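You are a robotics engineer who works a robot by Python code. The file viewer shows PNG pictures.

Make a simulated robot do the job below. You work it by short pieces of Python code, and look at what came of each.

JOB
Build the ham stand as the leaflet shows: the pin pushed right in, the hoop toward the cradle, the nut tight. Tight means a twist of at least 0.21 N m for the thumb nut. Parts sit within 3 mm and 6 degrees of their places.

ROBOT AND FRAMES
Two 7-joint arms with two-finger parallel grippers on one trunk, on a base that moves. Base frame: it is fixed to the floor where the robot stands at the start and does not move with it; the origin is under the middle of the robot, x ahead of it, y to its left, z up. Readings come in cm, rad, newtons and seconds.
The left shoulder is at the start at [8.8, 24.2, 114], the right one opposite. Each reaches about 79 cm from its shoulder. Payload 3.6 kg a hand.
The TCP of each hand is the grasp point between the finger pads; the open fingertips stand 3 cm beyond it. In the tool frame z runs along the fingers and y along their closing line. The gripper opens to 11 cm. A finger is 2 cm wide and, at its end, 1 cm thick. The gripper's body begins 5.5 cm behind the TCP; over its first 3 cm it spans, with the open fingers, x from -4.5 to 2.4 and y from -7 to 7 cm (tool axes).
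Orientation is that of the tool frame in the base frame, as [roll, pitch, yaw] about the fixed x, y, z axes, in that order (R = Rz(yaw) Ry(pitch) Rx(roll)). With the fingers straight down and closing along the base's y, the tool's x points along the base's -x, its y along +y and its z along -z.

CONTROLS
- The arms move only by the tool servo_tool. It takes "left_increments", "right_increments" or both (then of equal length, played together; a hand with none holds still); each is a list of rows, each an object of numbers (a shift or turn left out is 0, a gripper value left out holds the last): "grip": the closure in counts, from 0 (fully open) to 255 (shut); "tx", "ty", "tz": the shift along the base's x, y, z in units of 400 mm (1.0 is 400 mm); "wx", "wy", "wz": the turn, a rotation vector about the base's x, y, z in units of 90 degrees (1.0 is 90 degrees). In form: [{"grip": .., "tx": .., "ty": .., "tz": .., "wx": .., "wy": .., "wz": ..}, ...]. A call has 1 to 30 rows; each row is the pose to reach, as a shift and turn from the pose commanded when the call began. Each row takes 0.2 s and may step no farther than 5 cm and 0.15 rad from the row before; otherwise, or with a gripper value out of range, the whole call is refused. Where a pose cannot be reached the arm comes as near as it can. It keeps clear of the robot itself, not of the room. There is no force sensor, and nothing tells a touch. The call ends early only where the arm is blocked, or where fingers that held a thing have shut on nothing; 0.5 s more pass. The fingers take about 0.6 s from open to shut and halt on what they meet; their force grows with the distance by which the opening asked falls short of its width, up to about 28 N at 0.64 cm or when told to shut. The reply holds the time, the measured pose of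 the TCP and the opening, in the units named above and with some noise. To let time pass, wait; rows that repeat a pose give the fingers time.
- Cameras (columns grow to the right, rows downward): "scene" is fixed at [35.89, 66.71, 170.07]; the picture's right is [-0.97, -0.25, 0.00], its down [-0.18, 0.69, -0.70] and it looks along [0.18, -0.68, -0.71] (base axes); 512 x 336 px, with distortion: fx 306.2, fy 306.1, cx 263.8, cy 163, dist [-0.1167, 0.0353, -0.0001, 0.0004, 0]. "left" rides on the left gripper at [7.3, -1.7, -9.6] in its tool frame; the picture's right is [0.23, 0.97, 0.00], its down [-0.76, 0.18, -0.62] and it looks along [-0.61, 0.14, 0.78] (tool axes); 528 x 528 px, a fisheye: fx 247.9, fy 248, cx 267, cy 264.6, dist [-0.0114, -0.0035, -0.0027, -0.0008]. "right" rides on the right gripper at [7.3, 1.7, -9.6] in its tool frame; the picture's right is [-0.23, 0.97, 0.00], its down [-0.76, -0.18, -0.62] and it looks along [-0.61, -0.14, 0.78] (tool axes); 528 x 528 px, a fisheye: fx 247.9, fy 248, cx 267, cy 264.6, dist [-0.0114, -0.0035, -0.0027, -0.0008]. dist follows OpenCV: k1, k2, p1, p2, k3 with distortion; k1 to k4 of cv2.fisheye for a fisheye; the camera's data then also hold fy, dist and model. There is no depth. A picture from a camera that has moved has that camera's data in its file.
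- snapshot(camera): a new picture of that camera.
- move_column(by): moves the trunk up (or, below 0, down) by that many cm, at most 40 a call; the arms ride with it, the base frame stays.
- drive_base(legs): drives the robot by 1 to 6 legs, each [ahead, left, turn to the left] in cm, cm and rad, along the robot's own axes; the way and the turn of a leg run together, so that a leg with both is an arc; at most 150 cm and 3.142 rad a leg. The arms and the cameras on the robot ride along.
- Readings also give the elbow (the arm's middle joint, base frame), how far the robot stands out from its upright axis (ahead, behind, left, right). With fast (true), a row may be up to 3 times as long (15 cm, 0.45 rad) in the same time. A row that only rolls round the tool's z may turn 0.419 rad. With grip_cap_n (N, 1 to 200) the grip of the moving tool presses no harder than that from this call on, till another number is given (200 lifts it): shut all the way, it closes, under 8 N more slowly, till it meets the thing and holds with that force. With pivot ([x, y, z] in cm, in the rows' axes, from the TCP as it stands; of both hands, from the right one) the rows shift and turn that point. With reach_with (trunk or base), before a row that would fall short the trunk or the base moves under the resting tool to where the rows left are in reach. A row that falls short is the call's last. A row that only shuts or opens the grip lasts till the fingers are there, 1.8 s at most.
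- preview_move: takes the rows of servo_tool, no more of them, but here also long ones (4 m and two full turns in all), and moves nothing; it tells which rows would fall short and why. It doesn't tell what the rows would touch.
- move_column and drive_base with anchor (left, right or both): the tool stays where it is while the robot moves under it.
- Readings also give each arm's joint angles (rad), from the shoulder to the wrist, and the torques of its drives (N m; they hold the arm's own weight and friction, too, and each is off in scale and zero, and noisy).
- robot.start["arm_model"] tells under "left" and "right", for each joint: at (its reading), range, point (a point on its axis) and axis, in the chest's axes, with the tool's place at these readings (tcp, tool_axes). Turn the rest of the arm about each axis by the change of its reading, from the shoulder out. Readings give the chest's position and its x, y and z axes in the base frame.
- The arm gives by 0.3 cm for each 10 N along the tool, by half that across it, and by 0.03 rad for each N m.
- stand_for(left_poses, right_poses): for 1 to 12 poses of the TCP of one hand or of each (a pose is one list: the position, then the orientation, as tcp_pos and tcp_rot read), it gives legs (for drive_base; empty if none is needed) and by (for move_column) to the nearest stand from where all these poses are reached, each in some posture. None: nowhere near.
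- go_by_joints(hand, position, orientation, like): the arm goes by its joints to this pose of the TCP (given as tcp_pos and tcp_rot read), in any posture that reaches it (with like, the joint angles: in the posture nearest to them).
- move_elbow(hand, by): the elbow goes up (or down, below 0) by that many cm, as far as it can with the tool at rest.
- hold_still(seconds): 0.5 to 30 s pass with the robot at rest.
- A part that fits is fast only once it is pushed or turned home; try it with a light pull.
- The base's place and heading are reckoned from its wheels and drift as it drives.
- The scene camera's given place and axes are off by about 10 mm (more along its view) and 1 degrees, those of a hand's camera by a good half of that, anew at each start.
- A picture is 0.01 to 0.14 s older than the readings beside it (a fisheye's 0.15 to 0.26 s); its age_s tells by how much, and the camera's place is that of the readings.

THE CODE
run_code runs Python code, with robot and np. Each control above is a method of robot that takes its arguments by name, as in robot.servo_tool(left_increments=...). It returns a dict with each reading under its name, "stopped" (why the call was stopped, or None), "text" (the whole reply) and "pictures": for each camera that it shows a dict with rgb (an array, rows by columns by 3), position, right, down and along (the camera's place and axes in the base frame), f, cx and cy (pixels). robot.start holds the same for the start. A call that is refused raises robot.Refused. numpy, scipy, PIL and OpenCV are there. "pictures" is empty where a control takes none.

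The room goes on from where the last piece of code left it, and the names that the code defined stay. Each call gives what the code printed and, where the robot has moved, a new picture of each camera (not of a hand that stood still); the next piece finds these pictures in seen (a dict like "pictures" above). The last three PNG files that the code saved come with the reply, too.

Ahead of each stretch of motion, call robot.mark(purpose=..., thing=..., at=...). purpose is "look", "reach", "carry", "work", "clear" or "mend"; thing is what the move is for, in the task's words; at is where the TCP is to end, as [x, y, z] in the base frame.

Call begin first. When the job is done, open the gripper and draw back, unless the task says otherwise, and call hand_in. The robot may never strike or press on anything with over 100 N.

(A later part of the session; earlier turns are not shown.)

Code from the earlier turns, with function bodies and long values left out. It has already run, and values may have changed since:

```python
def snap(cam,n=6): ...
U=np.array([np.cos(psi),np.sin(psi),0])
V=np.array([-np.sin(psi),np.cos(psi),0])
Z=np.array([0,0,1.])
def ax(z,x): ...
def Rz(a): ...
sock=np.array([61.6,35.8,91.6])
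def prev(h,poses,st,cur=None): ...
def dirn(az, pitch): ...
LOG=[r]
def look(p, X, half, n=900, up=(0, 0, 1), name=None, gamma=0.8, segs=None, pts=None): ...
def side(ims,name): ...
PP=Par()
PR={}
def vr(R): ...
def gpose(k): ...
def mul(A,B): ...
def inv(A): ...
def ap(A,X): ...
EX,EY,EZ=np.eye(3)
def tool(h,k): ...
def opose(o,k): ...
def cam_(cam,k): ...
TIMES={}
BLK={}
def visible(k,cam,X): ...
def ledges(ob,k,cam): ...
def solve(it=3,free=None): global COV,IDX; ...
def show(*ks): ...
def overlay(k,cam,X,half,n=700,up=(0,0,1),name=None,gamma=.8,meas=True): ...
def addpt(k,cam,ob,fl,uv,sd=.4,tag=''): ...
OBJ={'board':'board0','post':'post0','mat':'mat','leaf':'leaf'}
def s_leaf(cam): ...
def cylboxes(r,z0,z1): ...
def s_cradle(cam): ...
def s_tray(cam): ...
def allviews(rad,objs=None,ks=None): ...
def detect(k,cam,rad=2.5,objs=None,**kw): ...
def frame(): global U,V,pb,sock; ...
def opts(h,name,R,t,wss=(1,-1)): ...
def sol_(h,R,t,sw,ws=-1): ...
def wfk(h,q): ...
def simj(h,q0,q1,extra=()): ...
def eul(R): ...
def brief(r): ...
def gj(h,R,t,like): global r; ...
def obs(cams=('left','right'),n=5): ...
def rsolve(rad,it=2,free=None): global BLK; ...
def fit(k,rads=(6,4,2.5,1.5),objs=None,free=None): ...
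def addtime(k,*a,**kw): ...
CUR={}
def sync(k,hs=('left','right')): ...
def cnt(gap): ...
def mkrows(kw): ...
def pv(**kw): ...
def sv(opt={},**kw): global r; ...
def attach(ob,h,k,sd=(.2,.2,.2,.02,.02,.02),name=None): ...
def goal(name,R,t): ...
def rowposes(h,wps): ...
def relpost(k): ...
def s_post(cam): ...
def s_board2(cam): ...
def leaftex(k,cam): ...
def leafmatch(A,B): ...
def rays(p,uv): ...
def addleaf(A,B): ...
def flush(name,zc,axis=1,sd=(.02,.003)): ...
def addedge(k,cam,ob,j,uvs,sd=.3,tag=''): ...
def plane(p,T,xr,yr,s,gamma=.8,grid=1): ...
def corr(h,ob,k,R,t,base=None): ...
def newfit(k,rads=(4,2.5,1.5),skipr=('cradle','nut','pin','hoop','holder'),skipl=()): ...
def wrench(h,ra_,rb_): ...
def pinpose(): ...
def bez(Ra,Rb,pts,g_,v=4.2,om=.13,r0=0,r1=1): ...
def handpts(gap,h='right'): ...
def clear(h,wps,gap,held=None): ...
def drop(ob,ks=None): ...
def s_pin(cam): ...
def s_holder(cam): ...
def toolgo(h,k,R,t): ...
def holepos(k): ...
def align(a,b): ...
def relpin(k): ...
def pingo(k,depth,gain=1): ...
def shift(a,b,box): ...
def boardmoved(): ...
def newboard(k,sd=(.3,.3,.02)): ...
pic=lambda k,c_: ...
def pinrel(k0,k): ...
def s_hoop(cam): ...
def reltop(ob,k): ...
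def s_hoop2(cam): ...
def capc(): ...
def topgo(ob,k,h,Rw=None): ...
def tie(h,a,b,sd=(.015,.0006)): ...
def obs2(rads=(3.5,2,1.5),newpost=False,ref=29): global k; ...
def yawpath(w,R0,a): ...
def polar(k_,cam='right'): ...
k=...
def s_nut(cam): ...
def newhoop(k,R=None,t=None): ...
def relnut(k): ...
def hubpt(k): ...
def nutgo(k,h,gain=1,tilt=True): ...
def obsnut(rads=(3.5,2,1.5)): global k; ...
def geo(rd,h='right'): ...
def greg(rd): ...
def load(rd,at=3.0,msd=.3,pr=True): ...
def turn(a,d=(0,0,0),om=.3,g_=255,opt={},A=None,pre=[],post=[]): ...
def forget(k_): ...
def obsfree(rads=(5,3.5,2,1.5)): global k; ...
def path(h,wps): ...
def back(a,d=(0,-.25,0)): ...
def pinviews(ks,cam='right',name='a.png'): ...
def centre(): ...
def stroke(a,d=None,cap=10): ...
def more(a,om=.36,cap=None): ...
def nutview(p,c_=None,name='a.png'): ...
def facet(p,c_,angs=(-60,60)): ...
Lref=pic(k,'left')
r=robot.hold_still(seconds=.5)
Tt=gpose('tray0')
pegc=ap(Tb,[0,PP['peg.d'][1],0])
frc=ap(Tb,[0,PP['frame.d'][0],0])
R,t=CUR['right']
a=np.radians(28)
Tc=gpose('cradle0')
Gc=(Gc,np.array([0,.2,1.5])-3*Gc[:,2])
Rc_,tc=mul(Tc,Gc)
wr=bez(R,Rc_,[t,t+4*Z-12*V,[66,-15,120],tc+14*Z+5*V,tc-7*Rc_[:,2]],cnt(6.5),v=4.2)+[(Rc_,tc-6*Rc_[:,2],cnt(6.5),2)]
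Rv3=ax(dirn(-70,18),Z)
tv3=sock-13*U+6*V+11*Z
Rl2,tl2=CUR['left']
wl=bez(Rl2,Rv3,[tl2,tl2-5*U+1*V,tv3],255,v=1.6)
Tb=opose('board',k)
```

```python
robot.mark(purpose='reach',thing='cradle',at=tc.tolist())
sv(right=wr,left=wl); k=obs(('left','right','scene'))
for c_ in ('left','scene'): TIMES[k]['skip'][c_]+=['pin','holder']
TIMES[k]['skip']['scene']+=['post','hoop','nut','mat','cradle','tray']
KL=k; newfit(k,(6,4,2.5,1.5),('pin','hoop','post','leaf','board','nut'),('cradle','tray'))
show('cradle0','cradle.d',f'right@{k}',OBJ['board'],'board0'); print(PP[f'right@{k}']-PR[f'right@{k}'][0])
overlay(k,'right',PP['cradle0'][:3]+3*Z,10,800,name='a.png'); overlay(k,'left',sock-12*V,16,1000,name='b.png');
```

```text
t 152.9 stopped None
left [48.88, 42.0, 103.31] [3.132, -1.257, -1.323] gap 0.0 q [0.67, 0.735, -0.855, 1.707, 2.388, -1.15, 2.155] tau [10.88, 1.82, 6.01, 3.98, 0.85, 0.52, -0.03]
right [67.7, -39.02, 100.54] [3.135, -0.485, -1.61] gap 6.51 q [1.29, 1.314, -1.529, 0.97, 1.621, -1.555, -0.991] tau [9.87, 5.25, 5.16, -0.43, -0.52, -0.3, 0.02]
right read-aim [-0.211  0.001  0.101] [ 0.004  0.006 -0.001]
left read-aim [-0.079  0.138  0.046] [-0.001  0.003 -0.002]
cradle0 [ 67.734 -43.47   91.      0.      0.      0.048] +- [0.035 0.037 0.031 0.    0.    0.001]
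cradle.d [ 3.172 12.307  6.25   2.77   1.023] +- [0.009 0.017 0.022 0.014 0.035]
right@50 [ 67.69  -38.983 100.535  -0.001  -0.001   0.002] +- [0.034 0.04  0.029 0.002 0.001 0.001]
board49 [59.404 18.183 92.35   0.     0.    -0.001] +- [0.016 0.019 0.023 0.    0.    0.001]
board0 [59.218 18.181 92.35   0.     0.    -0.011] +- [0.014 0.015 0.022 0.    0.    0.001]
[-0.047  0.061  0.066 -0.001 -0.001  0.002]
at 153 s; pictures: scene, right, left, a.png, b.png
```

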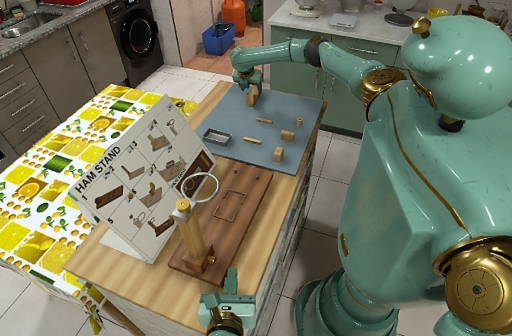

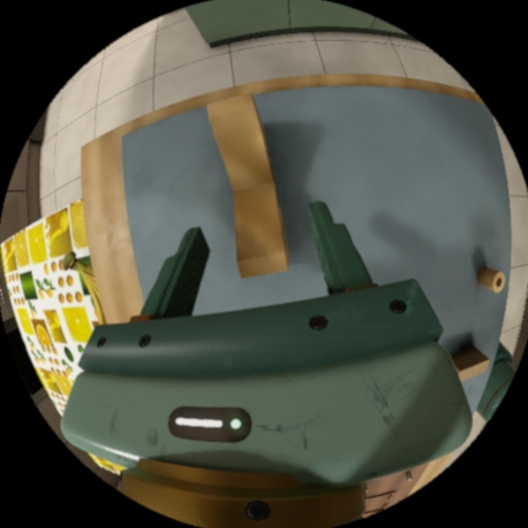

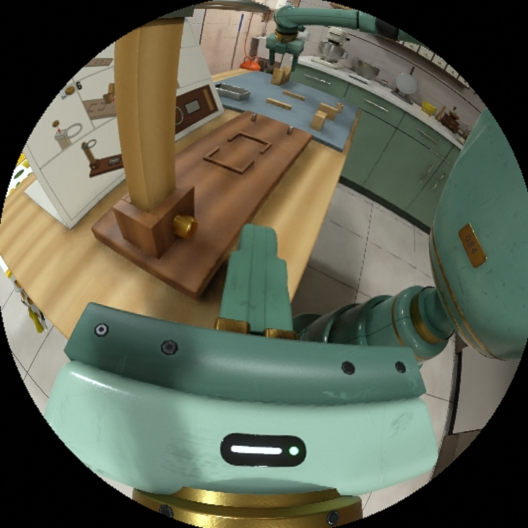

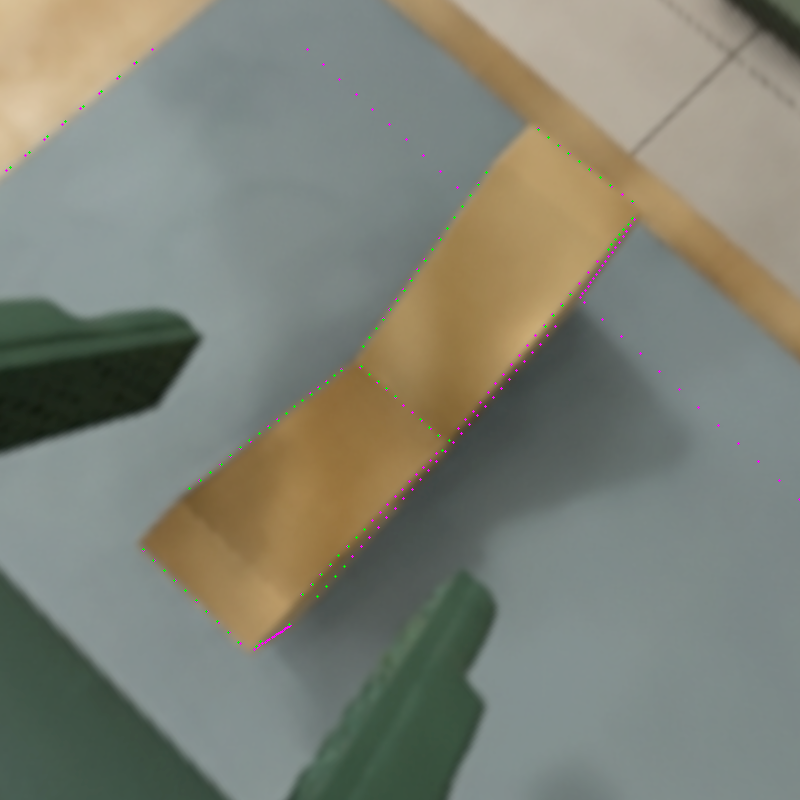

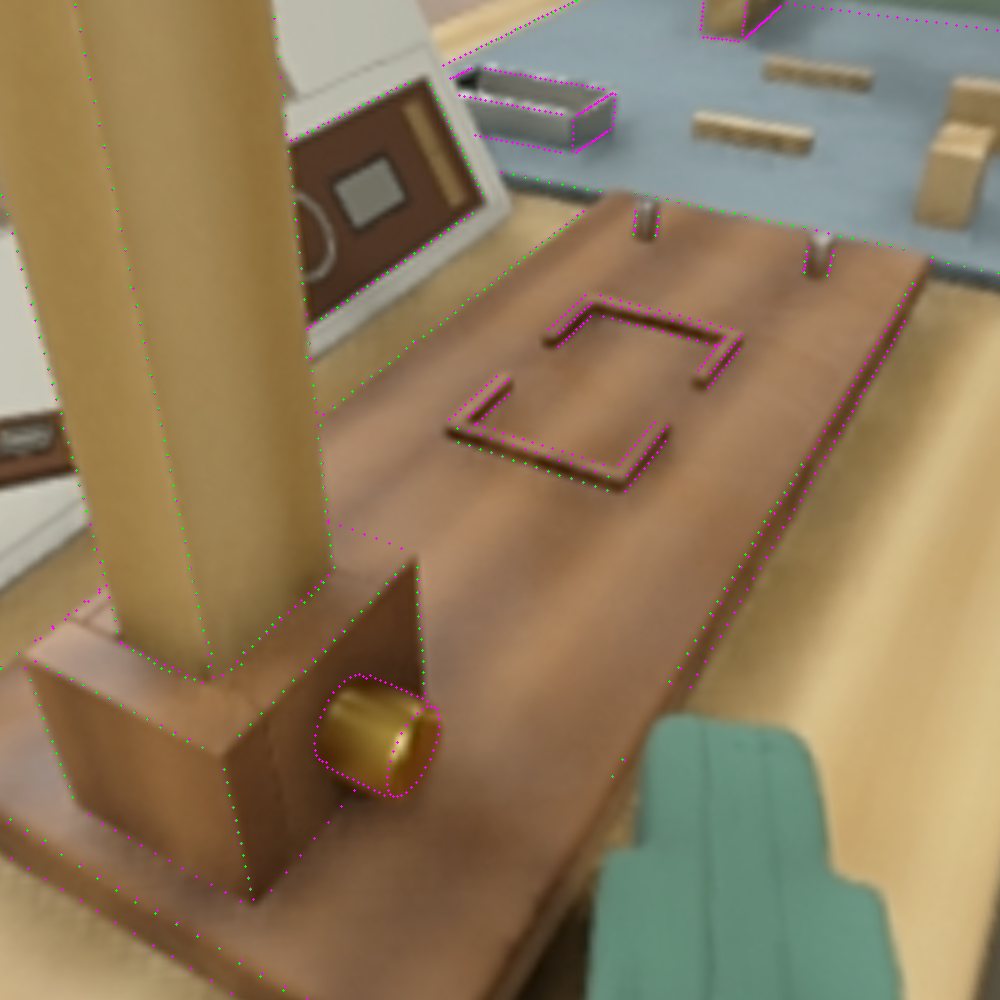

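```python
Tc=gpose('cradle0'); Rc_,tc=mul(Tc,Gc); tc=tc+.06*Rc_[:,1]; T=toolgo('right',k,Rc_,tc); print(tc,T[1])
w=[(Rc_,T[1]-.5*Rc_[:,2],cnt(5),2),(Rc_,T[1],cnt(4.6),1)]; pv(right=w); o=clear('right',w,4.6)
sv(right=w); k=obs(('right',)); TIMES[k]['skip']['right']+=['pin','hoop','post','leaf','board','nut']; fit(k,(4,2.5,1.5),free=[f'right@{k}'])
T=mul(inv(tool('right',k)),gpose('cradle0')); print(T[1],inv(Gc)[1],vr(T[0]@Gc[0]))
if abs(T[1][1])<.35:
    R,t=CUR['right']; t=t+R[:,1]*(T[1][1]+.06); sv(right=[(R,t,255,1)]); attach('cradle','right',k,(.15,.15,.15,.02,.02,.02)); PP['cradle.h'][1]=PR['cradle.h'][0][1]=-.06
    Tb=opose('board',k); pegc=ap(Tb,[0,PP['peg.d'][1],0]); Rcr=Rz(np.pi/2)@Tb[0]; Rp_,tp_=goal('cradle.h',Rcr,pegc)
    w2=[(R,t+2*Z,255,2)]+bez(R,Rp_,[t+2*Z,t+9*Z,[68,-12,108],tp_+9*Z,tp_+2.9*Z],255,v=3.6,r0=.1,r1=.95)+[(Rp_,tp_+2.6*Z,255,1)]
    pv(right=w2); clear('right',w2,3.2,'cradle')
```

```text
[ 67.74  -41.861  95.149] [ 67.961 -41.899  95.053]
[4] every row is in reach
{'board': 30.1, 'post': 56.2, 'leaf': 22.9, 'hoop': 46.5, 'pin': 62.1, 'nut': 56.8, 'cradle': 0.6, 'tray': 18.6, 'holder': 16.0, 'left': 65.9, 'zmin': 91.9}
t 154.3 stopped None
left [48.87, 42.01, 103.32] [3.134, -1.257, -1.323] gap 0.0 q [0.67, 0.735, -0.855, 1.707, 2.388, -1.15, 2.155] tau [10.63, 1.28, 6.12, 3.54, 0.92, 0.51, -0.05]
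right [67.85, -41.87, 95.11] [3.14, -0.487, -1.605] gap 4.61 q [1.152, 1.178, -1.524, 0.66, 1.628, -1.321, -1.21] tau [10.35, 8.5, 3.71, -0.85, -0.53, -0.13, 0.01]
right read-aim [-0.111  0.029  0.057] [0.002 0.001 0.006]
[-0.264  0.045  4.481] [-0.528  0.     4.418] [-0.002  0.002  0.007]
t 155.6 stopped None
left [48.89, 41.99, 103.31] [3.132, -1.257, -1.323] gap 0.0 q [0.67, 0.735, -0.855, 1.707, 2.388, -1.15, 2.155] tau [10.71, 2.05, 6.18, 3.45, 0.9, 0.41, -0.01]
right [67.65, -41.84, 95.1] [3.137, -0.483, -1.61] gap 3.17 q [1.15, 1.176, -1.522, 0.651, 1.632, -1.325, -1.21] tau [9.56, 8.45, 3.28, -0.93, -0.63, -0.16, 0.01]
right read-aim [-0.206  0.055  0.047] [ 0.006  0.004 -0.   ]
[17] every row is in reach
{'board': 2.6, 'post': 23.4, 'leaf': 7.7, 'hoop': 14.6, 'pin': 25.7, 'nut': 25.0, 'tray': 7.7, 'holder': 16.5, 'left': 28.4, 'zmin': 93.0}
at 156 s; pictures: scene, right
```

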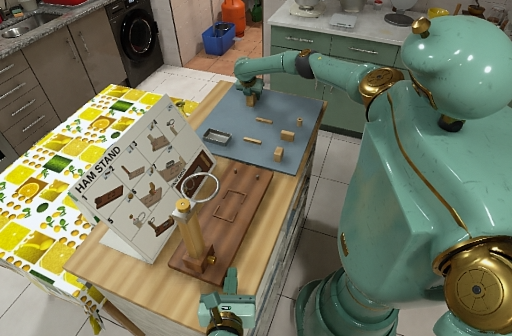

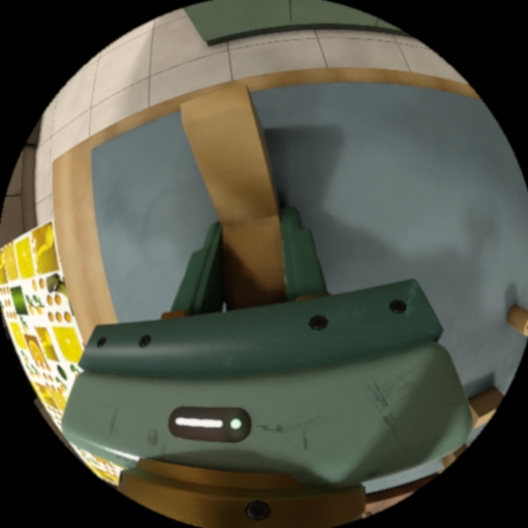

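```python
robot.mark(purpose='carry',thing='cradle',at=tp_.tolist())
sv(right=w2); k=obs(); tie('left',KL,k); SKR=('pin','holder','hoop','nut'); SKL=('holder','pin','hoop','nut','tray')
newfit(k,(5,3,2,1.5),SKR,SKL)
def relcr(k):
    T=mul(inv(opose('board',k)),opose('cradle',k)); d=T[1]-[0,PP['peg.d'][1],0]; print('cradle vs pegs',d,'rot',vr(T[0]@Rz(-np.pi/2))); return d
relcr(k); show('cradle.h','cradle.d','peg.d',f'right@{k}'); load(r)
overlay(k,'left',pegc+3*Z,9,900,name='a.png'); overlay(k,'right',pegc+3*U,16,1000,name='b.png');
```

```text
t 159.2 stopped None
left [48.87, 42.0, 103.33] [3.134, -1.257, -1.323] gap 0.0 q [0.67, 0.733, -0.855, 1.707, 2.386, -1.15, 2.155] tau [10.75, 1.72, 6.34, 3.34, 0.9, 0.44, -0.07]
right [55.91, 2.43, 99.01] [3.141, -0.484, -0.097] gap 3.17 q [1.222, 1.234, -1.653, 2.363, 1.129, -1.651, -0.955] tau [8.51, 3.63, 6.24, 3.15, -0.58, -0.27, -0.06]
right read-aim [ 0.116  0.089 -0.023] [0.001 0.003 0.005]
cradle vs pegs [0.172 0.065 2.895] rot [0.04  0.013 0.038]
cradle.h [-0.271 -0.119  4.403  0.049 -0.011 -0.014] +- [0.021 0.032 0.032 0.007 0.005 0.003]
cradle.d [ 3.168 12.307  6.256  2.776  1.03 ] +- [0.007 0.016 0.02  0.014 0.032]
peg.d [  4.002 -16.091   0.519   1.462] +- [0.004 0.02  0.003 0.299]
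right@52 [56.02   2.33  99.276  0.003 -0.001 -0.001] +- [0.023 0.023 0.023 0.001 0.001 0.001]
F [-0.8 -0.4  2.8] M [0.07 0.09 0.07] j7 -0.029 res [ 1.1 -0.3 -0.9  0.1 -0.1 -0.1  0.1]
at 159 s; pictures: scene, right, a.png, b.png
```

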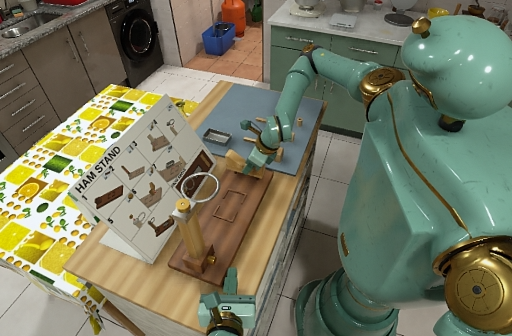

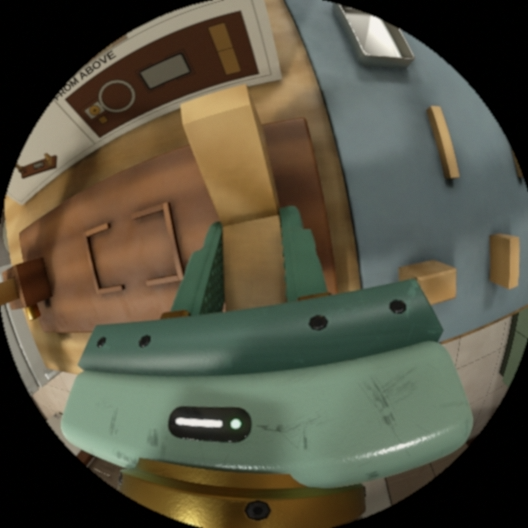

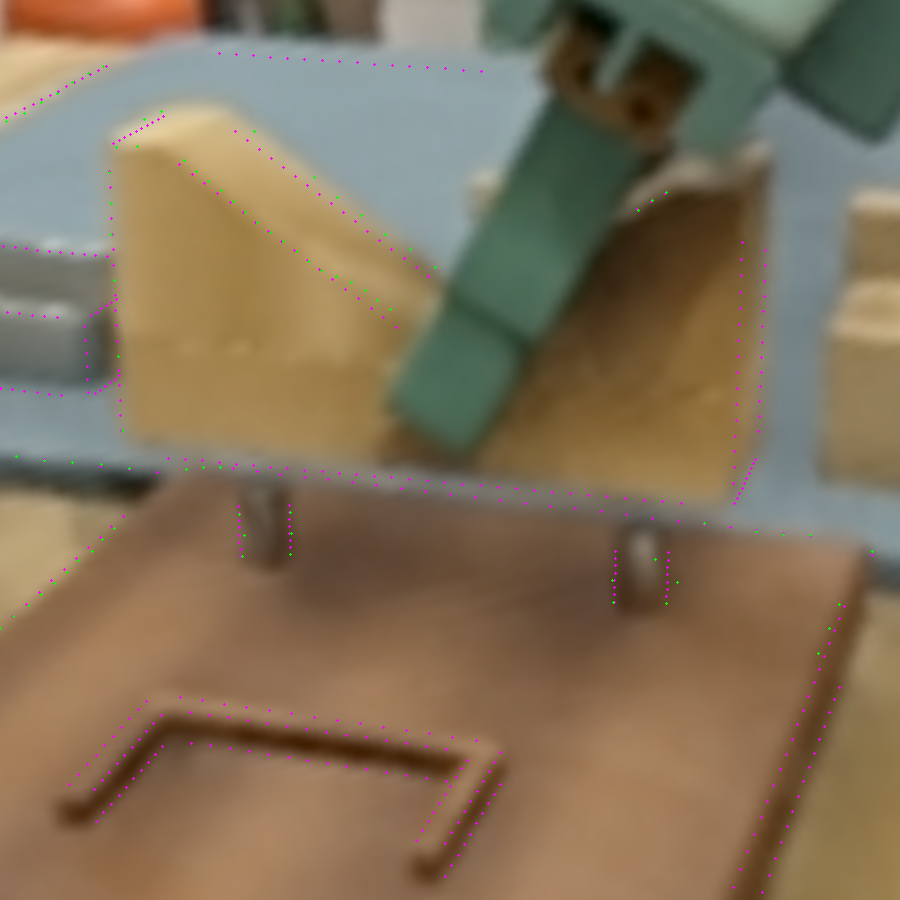

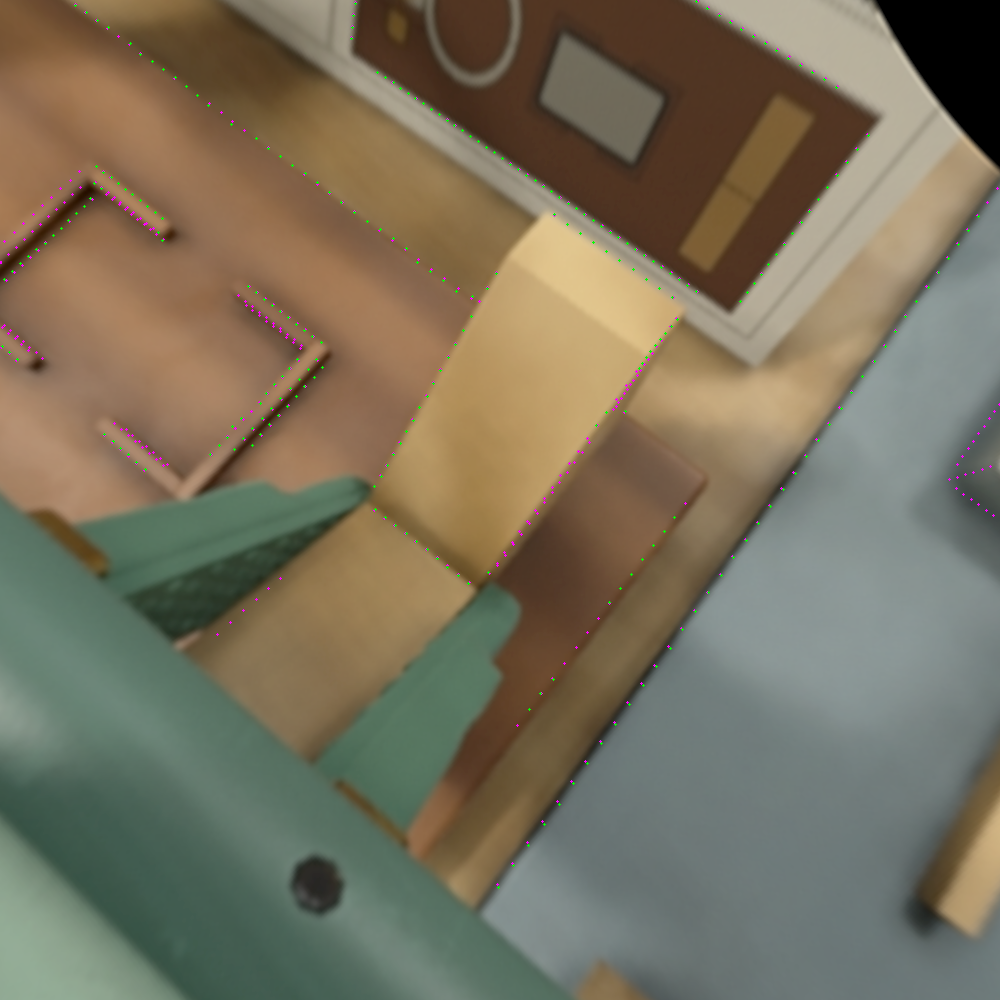

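```python
def flush2(name,axis,pt):
    def fn():
        T=gpose(name); n=T[0][:,axis]; return np.array([(ap(T,pt)[1]+.06)/.04,n[0]/.004,n[2]/.004]),np.ones(3),1e3
    BLK[('flush',name)]=fn
flush2('cradle.h',0,[0,0,2.5]); PP['cradle.h'][:]=PR['cradle.h'][0]
vl_=look(cam_('left',k),pegc+3*Z,9,900); vr_=look(cam_('right',k),pegc+3*U,16,1000)
def crp(L_): a,b,h,hv,fl=PP['cradle.d']; return [[x*a/2,y*b/2,{0:0,1:h,2:hv}[z]] for x,y,z in L_]
addpt(k,'left','cradle',lambda:crp([(1,-1,1),(1,-1,0),(1,1,0)]),[vl_['src'](*q) for q in [(110,143),(122,437),(727,500)]],.4)
addpt(k,'right','cradle',lambda:crp([(1,-1,1),(-1,-1,1),(-1,0,2)]),[vr_['src'](*q) for q in [(547,210),(684,309),(478,590)]],.6)
drop('cradle',[k]); rsolve(3,2); fit(k,(2,1.5)); relcr(k); show('cradle.h','cradle.d','peg.d',f'right@{k}')
overlay(k,'left',pegc+3*Z,9,900,name='a.png'); overlay(k,'right',pegc+3*U+5*Z,7,900,name='b.png');
side([overlay(k_,c_,ap(opose('board',k_),[0,-16,1]),6.5,500) for c_,k_ in (('right',3),('right',6),('left',0))],'c.png')
```

```text
cradle vs pegs [ 0.213 -0.034  2.976] rot [0.002 0.003 0.006]
cradle.h [-0.223 -0.032  4.378  0.001  0.001 -0.004] +- [0.02  0.015 0.03  0.002 0.004 0.002]
cradle.d [ 3.166 12.302  6.218  2.768  1.077] +- [0.006 0.016 0.019 0.014 0.031]
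peg.d [  4.002 -16.092   0.519   1.461] +- [0.004 0.02  0.003 0.299]
right@52 [56.036  2.324 99.315  0.003  0.001 -0.   ] +- [0.023 0.023 0.022 0.001 0.001 0.001]
at 159 s; pictures: a.png, b.png, c.png
```

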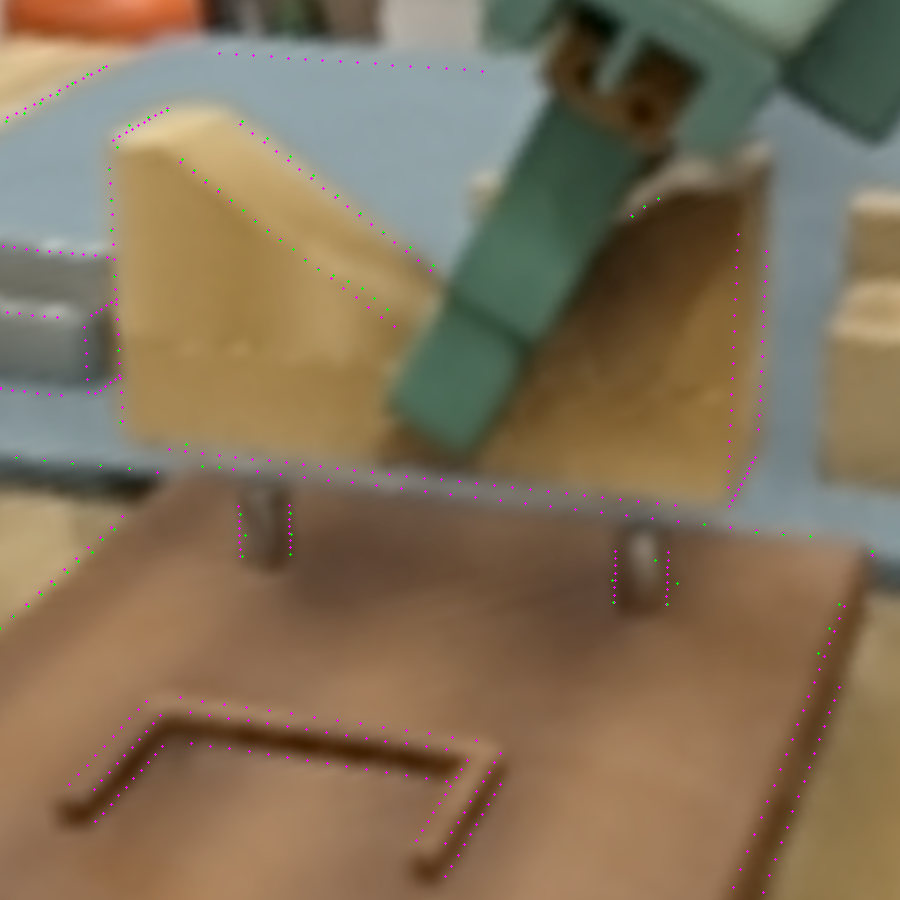

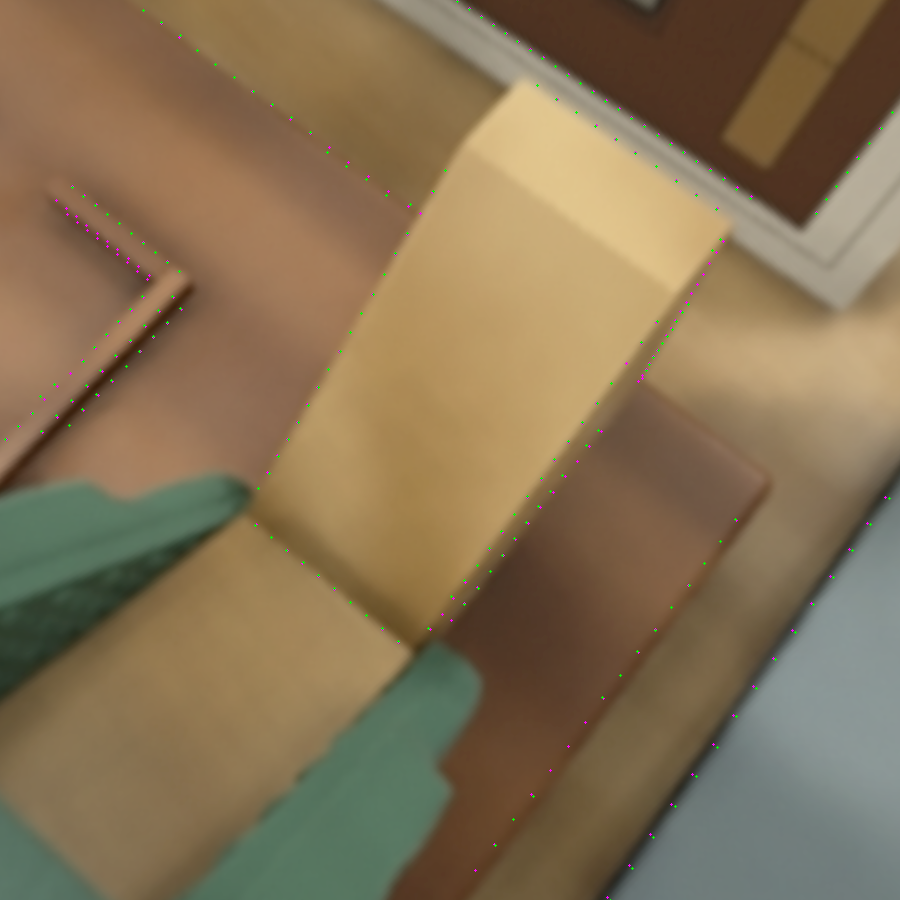

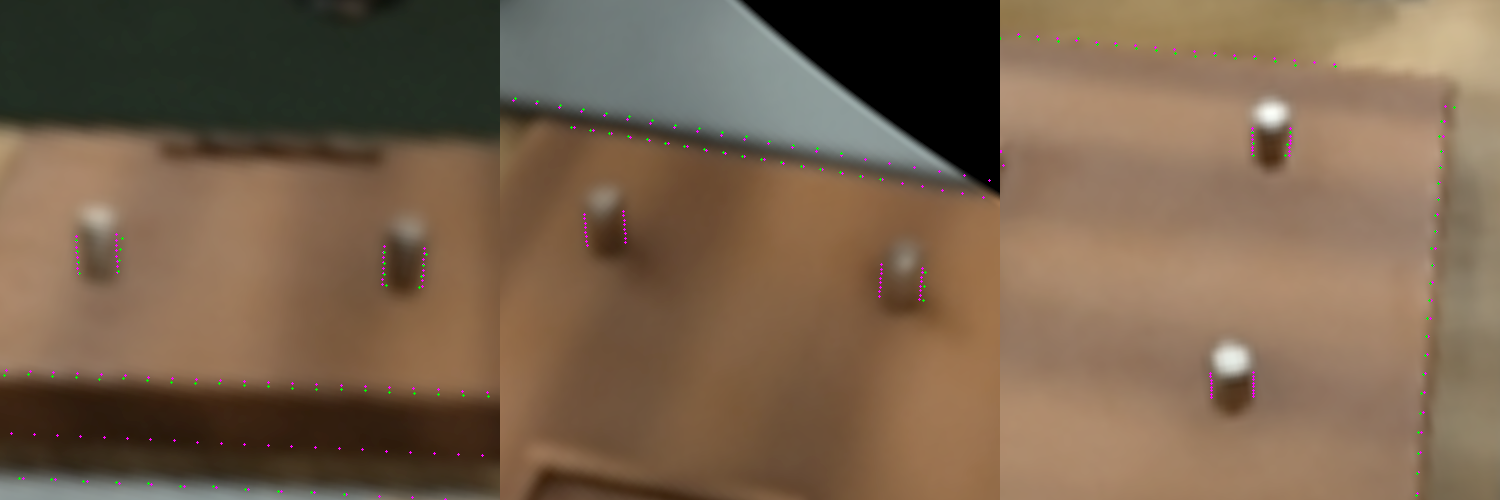

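```python
import inspect
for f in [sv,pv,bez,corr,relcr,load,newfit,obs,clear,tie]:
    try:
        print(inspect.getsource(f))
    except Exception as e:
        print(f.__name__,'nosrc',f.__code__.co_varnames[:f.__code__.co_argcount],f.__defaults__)
print(CUR['right'])
print(OBJ.keys())
k=obs(); print(k)
from PIL import Image
for c in ['left','right','scene']:
    p=pic(k,c)
    im=p['rgb'] if isinstance(p,dict) else p
    Image.fromarray(np.asarray(im).astype(np.uint8)).resize((im.shape[1]*2,im.shape[0]*2),Image.LANCZOS).save(f'/tmp/n_{c}.png')
```

```text
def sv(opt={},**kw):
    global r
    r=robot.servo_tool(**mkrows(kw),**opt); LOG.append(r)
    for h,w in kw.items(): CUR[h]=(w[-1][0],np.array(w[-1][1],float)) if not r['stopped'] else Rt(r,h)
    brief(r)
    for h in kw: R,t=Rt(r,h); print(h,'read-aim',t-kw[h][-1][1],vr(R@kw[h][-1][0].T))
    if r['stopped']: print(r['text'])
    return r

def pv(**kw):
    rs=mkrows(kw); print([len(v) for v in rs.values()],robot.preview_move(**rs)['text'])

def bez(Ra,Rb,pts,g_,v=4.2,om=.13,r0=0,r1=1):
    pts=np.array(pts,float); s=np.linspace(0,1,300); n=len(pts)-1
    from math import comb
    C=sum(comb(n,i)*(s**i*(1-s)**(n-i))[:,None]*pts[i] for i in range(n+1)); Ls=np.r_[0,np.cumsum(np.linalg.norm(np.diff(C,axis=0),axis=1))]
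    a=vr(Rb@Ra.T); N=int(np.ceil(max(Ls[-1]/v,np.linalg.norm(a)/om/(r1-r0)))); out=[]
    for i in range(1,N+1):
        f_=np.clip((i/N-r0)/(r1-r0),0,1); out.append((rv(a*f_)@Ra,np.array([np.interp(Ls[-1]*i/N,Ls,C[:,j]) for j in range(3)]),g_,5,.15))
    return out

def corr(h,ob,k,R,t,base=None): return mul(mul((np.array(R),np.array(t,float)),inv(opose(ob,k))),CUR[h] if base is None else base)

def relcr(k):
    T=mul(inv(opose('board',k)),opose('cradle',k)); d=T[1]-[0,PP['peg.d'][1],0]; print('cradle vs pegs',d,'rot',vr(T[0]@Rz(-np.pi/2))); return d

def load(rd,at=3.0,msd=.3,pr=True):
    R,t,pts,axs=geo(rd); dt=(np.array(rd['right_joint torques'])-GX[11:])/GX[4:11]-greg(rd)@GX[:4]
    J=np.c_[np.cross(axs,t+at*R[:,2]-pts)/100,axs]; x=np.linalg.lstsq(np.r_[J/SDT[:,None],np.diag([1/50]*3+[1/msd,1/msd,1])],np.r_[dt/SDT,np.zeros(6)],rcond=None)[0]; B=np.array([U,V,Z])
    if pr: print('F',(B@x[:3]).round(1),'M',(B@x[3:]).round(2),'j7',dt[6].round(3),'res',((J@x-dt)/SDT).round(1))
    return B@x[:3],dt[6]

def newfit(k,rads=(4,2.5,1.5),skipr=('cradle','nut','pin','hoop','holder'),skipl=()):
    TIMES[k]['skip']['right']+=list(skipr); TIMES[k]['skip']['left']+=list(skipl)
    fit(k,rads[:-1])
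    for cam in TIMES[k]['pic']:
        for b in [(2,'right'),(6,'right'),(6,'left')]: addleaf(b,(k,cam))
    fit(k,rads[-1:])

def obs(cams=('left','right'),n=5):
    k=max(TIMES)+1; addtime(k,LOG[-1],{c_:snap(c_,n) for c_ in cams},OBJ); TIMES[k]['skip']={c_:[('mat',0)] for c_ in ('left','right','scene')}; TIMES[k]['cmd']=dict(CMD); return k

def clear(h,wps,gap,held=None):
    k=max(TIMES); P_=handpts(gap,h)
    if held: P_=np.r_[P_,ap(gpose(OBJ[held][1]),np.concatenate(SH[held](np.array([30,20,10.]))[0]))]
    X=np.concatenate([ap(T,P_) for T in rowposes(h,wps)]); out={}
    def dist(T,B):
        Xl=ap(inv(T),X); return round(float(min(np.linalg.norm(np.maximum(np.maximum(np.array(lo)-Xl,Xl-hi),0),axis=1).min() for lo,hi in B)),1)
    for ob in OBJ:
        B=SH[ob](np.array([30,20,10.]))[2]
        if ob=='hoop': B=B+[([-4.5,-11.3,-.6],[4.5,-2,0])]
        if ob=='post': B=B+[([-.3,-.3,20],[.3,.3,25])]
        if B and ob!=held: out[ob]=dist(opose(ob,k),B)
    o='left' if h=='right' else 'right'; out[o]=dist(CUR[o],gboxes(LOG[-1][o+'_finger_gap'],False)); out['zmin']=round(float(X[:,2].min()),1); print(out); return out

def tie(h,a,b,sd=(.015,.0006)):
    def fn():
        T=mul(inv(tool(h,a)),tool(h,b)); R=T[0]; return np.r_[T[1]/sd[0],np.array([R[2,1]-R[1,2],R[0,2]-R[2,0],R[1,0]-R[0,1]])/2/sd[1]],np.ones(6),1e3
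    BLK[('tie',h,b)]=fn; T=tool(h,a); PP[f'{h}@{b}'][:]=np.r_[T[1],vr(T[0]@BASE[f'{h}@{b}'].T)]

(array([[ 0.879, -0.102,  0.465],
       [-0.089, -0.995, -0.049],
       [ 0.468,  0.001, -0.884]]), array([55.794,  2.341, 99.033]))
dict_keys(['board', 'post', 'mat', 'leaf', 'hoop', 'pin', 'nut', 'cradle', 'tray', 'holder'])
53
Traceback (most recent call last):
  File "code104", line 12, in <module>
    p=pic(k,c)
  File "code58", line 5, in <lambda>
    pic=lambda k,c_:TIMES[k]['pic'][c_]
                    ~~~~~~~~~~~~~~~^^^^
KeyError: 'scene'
at 159 s; pictures: n_left.png, n_right.png
```

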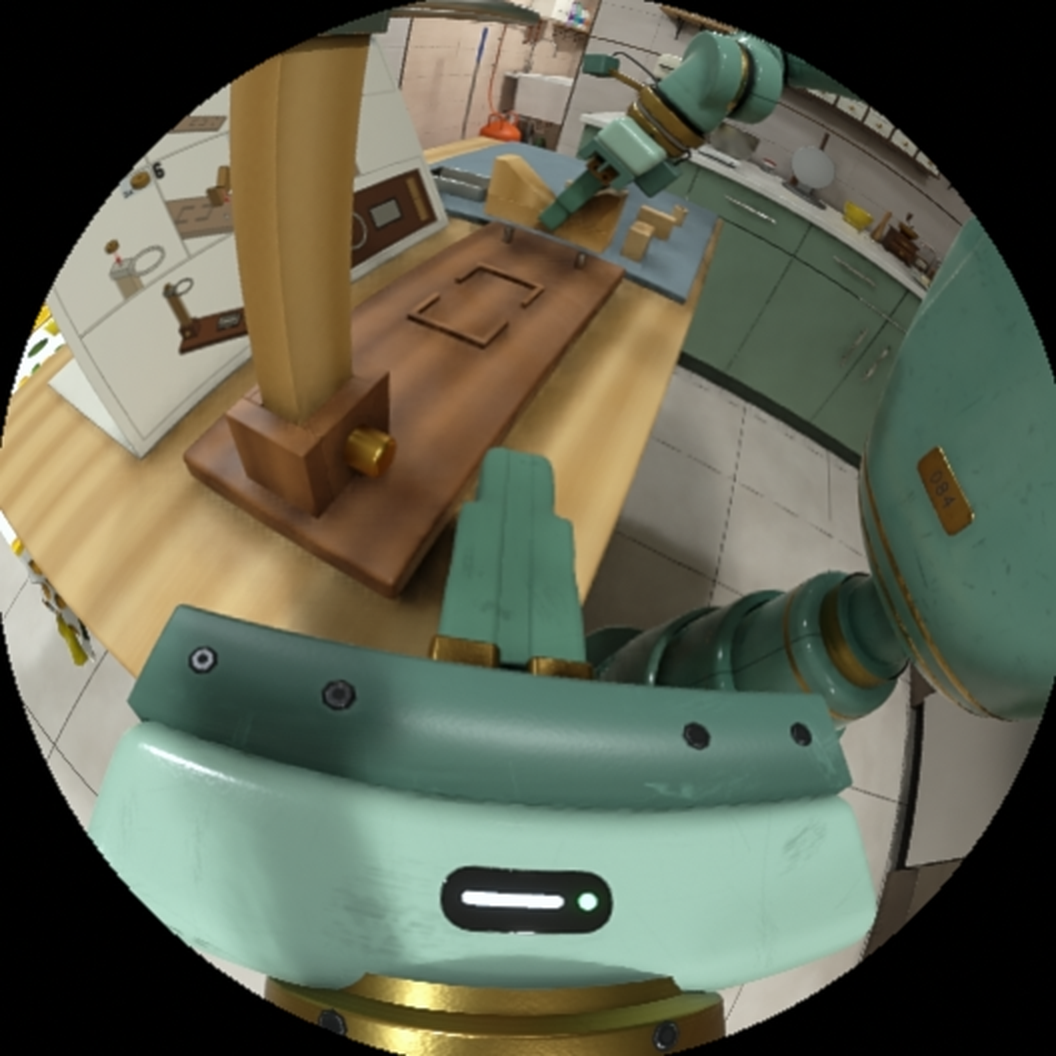

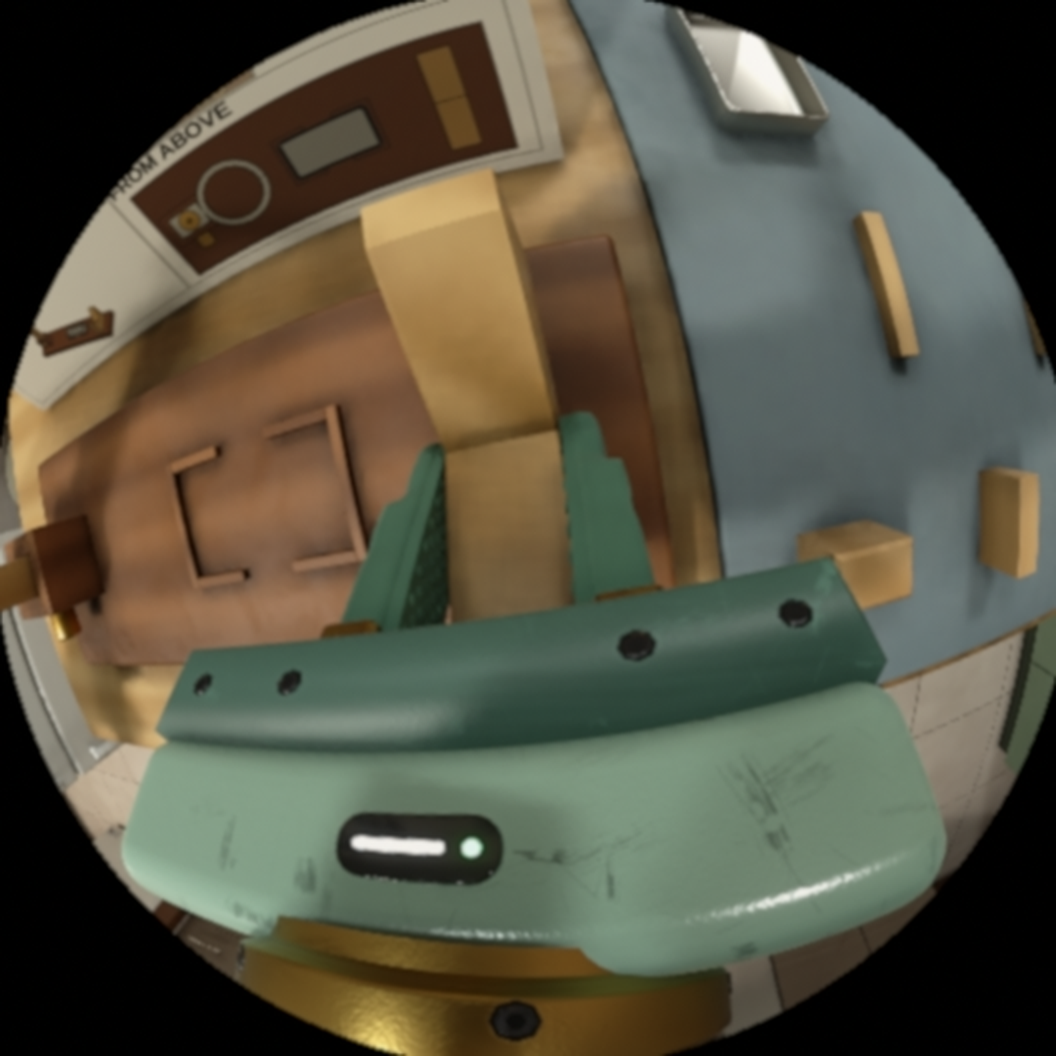

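```python
tie('left',KL,53); tie('right',52,53); newfit(53,(3.5,2,1.5),SKR,SKL); d=relcr(53)
R,t=CUR['right']
R2=Rz(-0.005)@R
t2=t-0.2*U-0.85*Z
robot.mark(purpose='carry',thing='cradle',at=[float(x) for x in t-0.2*U-3.0*Z])
w=[(R2,t2+0.1*Z,255,0.8),(R2,t2,255,0.2)]
sv(right=w); load(r)
k=obs(); tie('left',KL,k); newfit(k,(3.5,2,1.5),SKR,SKL); d=relcr(k)
```

```text
cradle vs pegs [ 0.207 -0.022  2.972] rot [0.001 0.002 0.005]
t 159.9 stopped None
left [48.88, 42.01, 103.31] [3.132, -1.257, -1.321] gap 0.0 q [0.67, 0.733, -0.855, 1.707, 2.388, -1.15, 2.154] tau [10.69, 1.66, 6.05, 3.33, 0.93, 0.41, -0.05]
right [55.68, 2.34, 98.13] [3.139, -0.484, -0.099] gap 3.17 q [1.201, 1.23, -1.663, 2.356, 1.093, -1.637, -0.946] tau [8.25, 3.64, 5.37, 2.92, -0.62, -0.29, -0.05]
right read-aim [ 0.085 -0.022 -0.053] [-0.001  0.003  0.007]
F [-0.4 -0.2 -0. ] M [ 0.04 -0.14  0.05] j7 -0.019 res [ 0.1 -0.1  0.2 -0.2  0.2 -0.  -0.1]
cradle vs pegs [-0.078 -0.189  1.982] rot [ 0.003 -0.001  0.002]
at 160 s; pictures: scene, right
```

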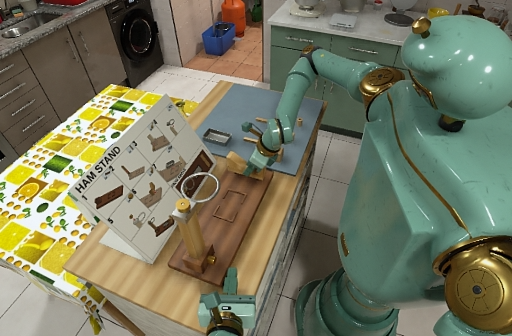

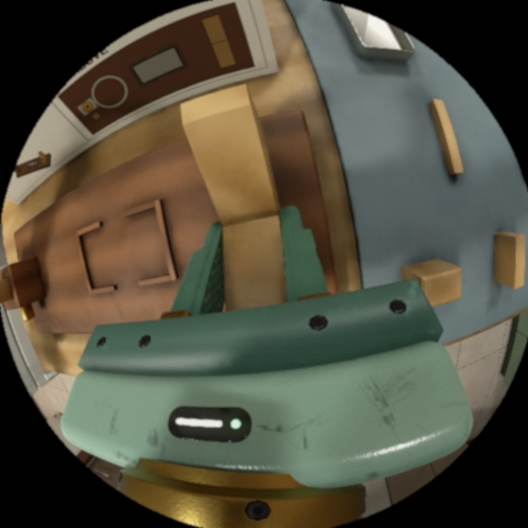

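```python
pc=ap(opose('board',k),np.array([[0,PP['peg.d'][1],0]]))[0]
print(pc,PP['peg.d'])
k0=k
k=obs(); tie('left',KL,k); tie('right',k0,k); newfit(k,(3.5,2,1.5),SKR,SKL); d=relcr(k); relcr(k0); relcr(53)
for kk in (52,53,k0,k):
    T=tool('right',kk); print(kk,T[1],vr(T[0]@tool('right',52)[0].T))
a=overlay(k,'left',pc+2*Z,9,800)['im']; b=look(cam_('left',k),pc+2*Z,9,800)['im']
side([a,b],'/tmp/o1.png')
a=overlay(k,'right',pc+2*Z+3*V,16,1000,up=tuple(U),name='/tmp/o2.png')
```

```text
[57.658  2.238 92.364] [  4.    -16.101   0.518   1.463]
cradle vs pegs [-0.076 -0.184  1.98 ] rot [ 0.003 -0.002  0.002]
cradle vs pegs [-0.076 -0.184  1.98 ] rot [ 0.003 -0.002  0.002]
cradle vs pegs [ 0.211 -0.007  2.963] rot [ 0.002 -0.001  0.004]
52 [56.014  2.344 99.315] [0. 0. 0.]
53 [56.014  2.345 99.312] [-0. -0.  0.]
54 [55.704  2.197 98.327] [ 0.001 -0.001 -0.002]
55 [55.705  2.197 98.327] [ 0.001 -0.001 -0.002]
at 160 s; pictures: o1.png, o2.png
```

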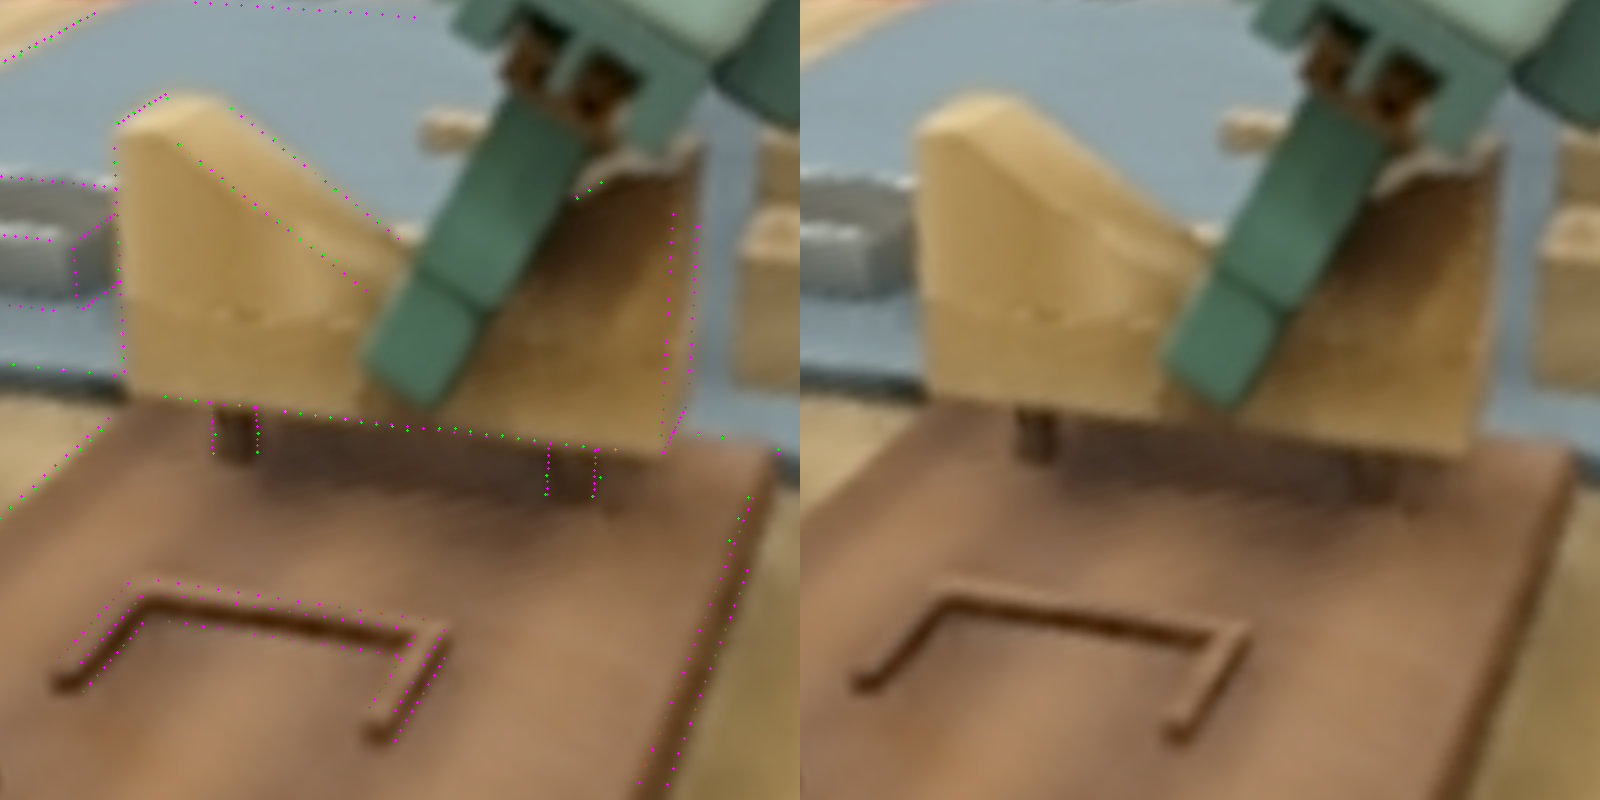

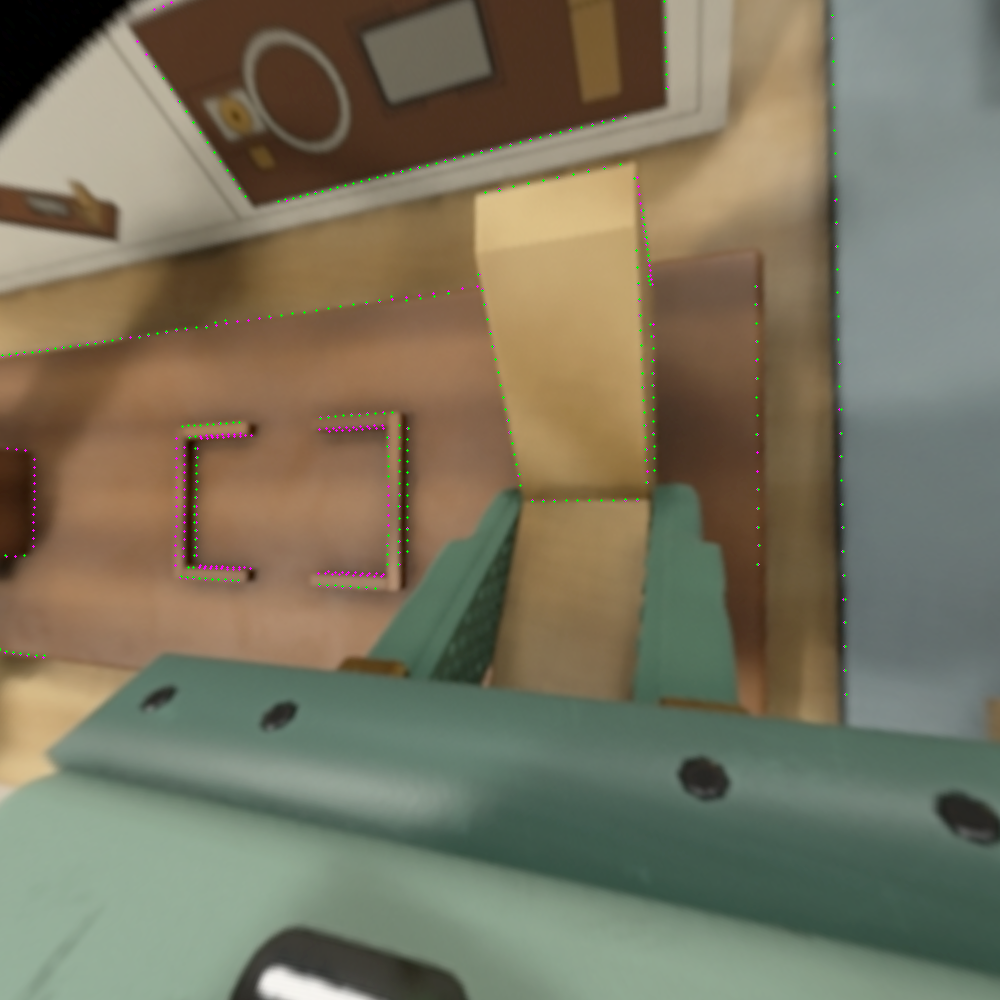

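```python
R,t=CUR['right']
t2=t+0.04*U+0.16*V-0.12*Z
w=[(R,t2+0.1*Z,255,0.8),(R,t2,255,0.2)]
sv(right=w); load(r)
k=obs(); tie('left',KL,k); newfit(k,(3.5,2,1.5),SKR,SKL); d=relcr(k)
```

```text
t 160.7 stopped None
left [48.88, 42.0, 103.31] [3.132, -1.257, -1.323] gap 0.0 q [0.67, 0.733, -0.855, 1.707, 2.388, -1.15, 2.154] tau [10.55, 1.75, 6.38, 3.01, 0.89, 0.39, -0.02]
right [55.68, 2.52, 98.01] [3.14, -0.485, -0.098] gap 3.17 q [1.197, 1.222, -1.663, 2.351, 1.091, -1.641, -0.941] tau [8.32, 2.98, 5.66, 3.03, -0.54, -0.26, 0.02]
right read-aim [ 0.028  0.003 -0.053] [0.    0.002 0.008]
F [-0.6  1.1  0.6] M [-0.18 -0.07 -0.15] j7 0.051 res [ 0.5  0.7 -0.3  0.  -0.1  0.3 -0.1]
cradle vs pegs [-0.148  0.018  1.81 ] rot [ 0.004 -0.002  0.002]
at 161 s; pictures: scene
```

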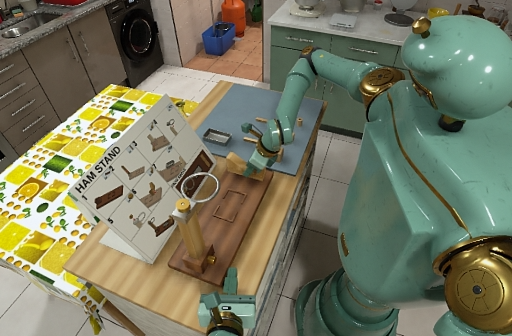

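```python
R,t=CUR['right']
t1=t+0.17*U-0.02*V-0.03*Z
t2=t1-0.5*Z
w=[(R,t1,255,0.8),(R,t2+0.1*Z,255,0.25),(R,t2,255,0.2)]
sv(right=w); load(r)
k=obs(); tie('left',KL,k); newfit(k,(3.5,2,1.5),SKR,SKL); d=relcr(k)
```

```text
t 161.9 stopped None
left [48.88, 42.01, 103.31] [3.132, -1.257, -1.323] gap 0.0 q [0.67, 0.733, -0.855, 1.707, 2.388, -1.15, 2.154] tau [10.78, 2.12, 6.1, 3.34, 0.87, 0.42, -0.08]
right [55.75, 2.46, 97.52] [3.141, -0.483, -0.1] gap 3.17 q [1.187, 1.215, -1.667, 2.339, 1.075, -1.627, -0.946] tau [8.4, 3.11, 6.07, 2.88, -0.61, -0.27, -0.06]
right read-aim [-0.069 -0.019 -0.013] [0.001 0.004 0.007]
F [0.4 1.1 0.9] M [-0.15  0.1  -0.05] j7 -0.029 res [ 1.1  0.5 -1.   0.2 -0.2  0.2  0. ]
cradle vs pegs [-0.047  0.038  1.296] rot [ 0.004 -0.002  0.002]
at 162 s; pictures: scene, right
```

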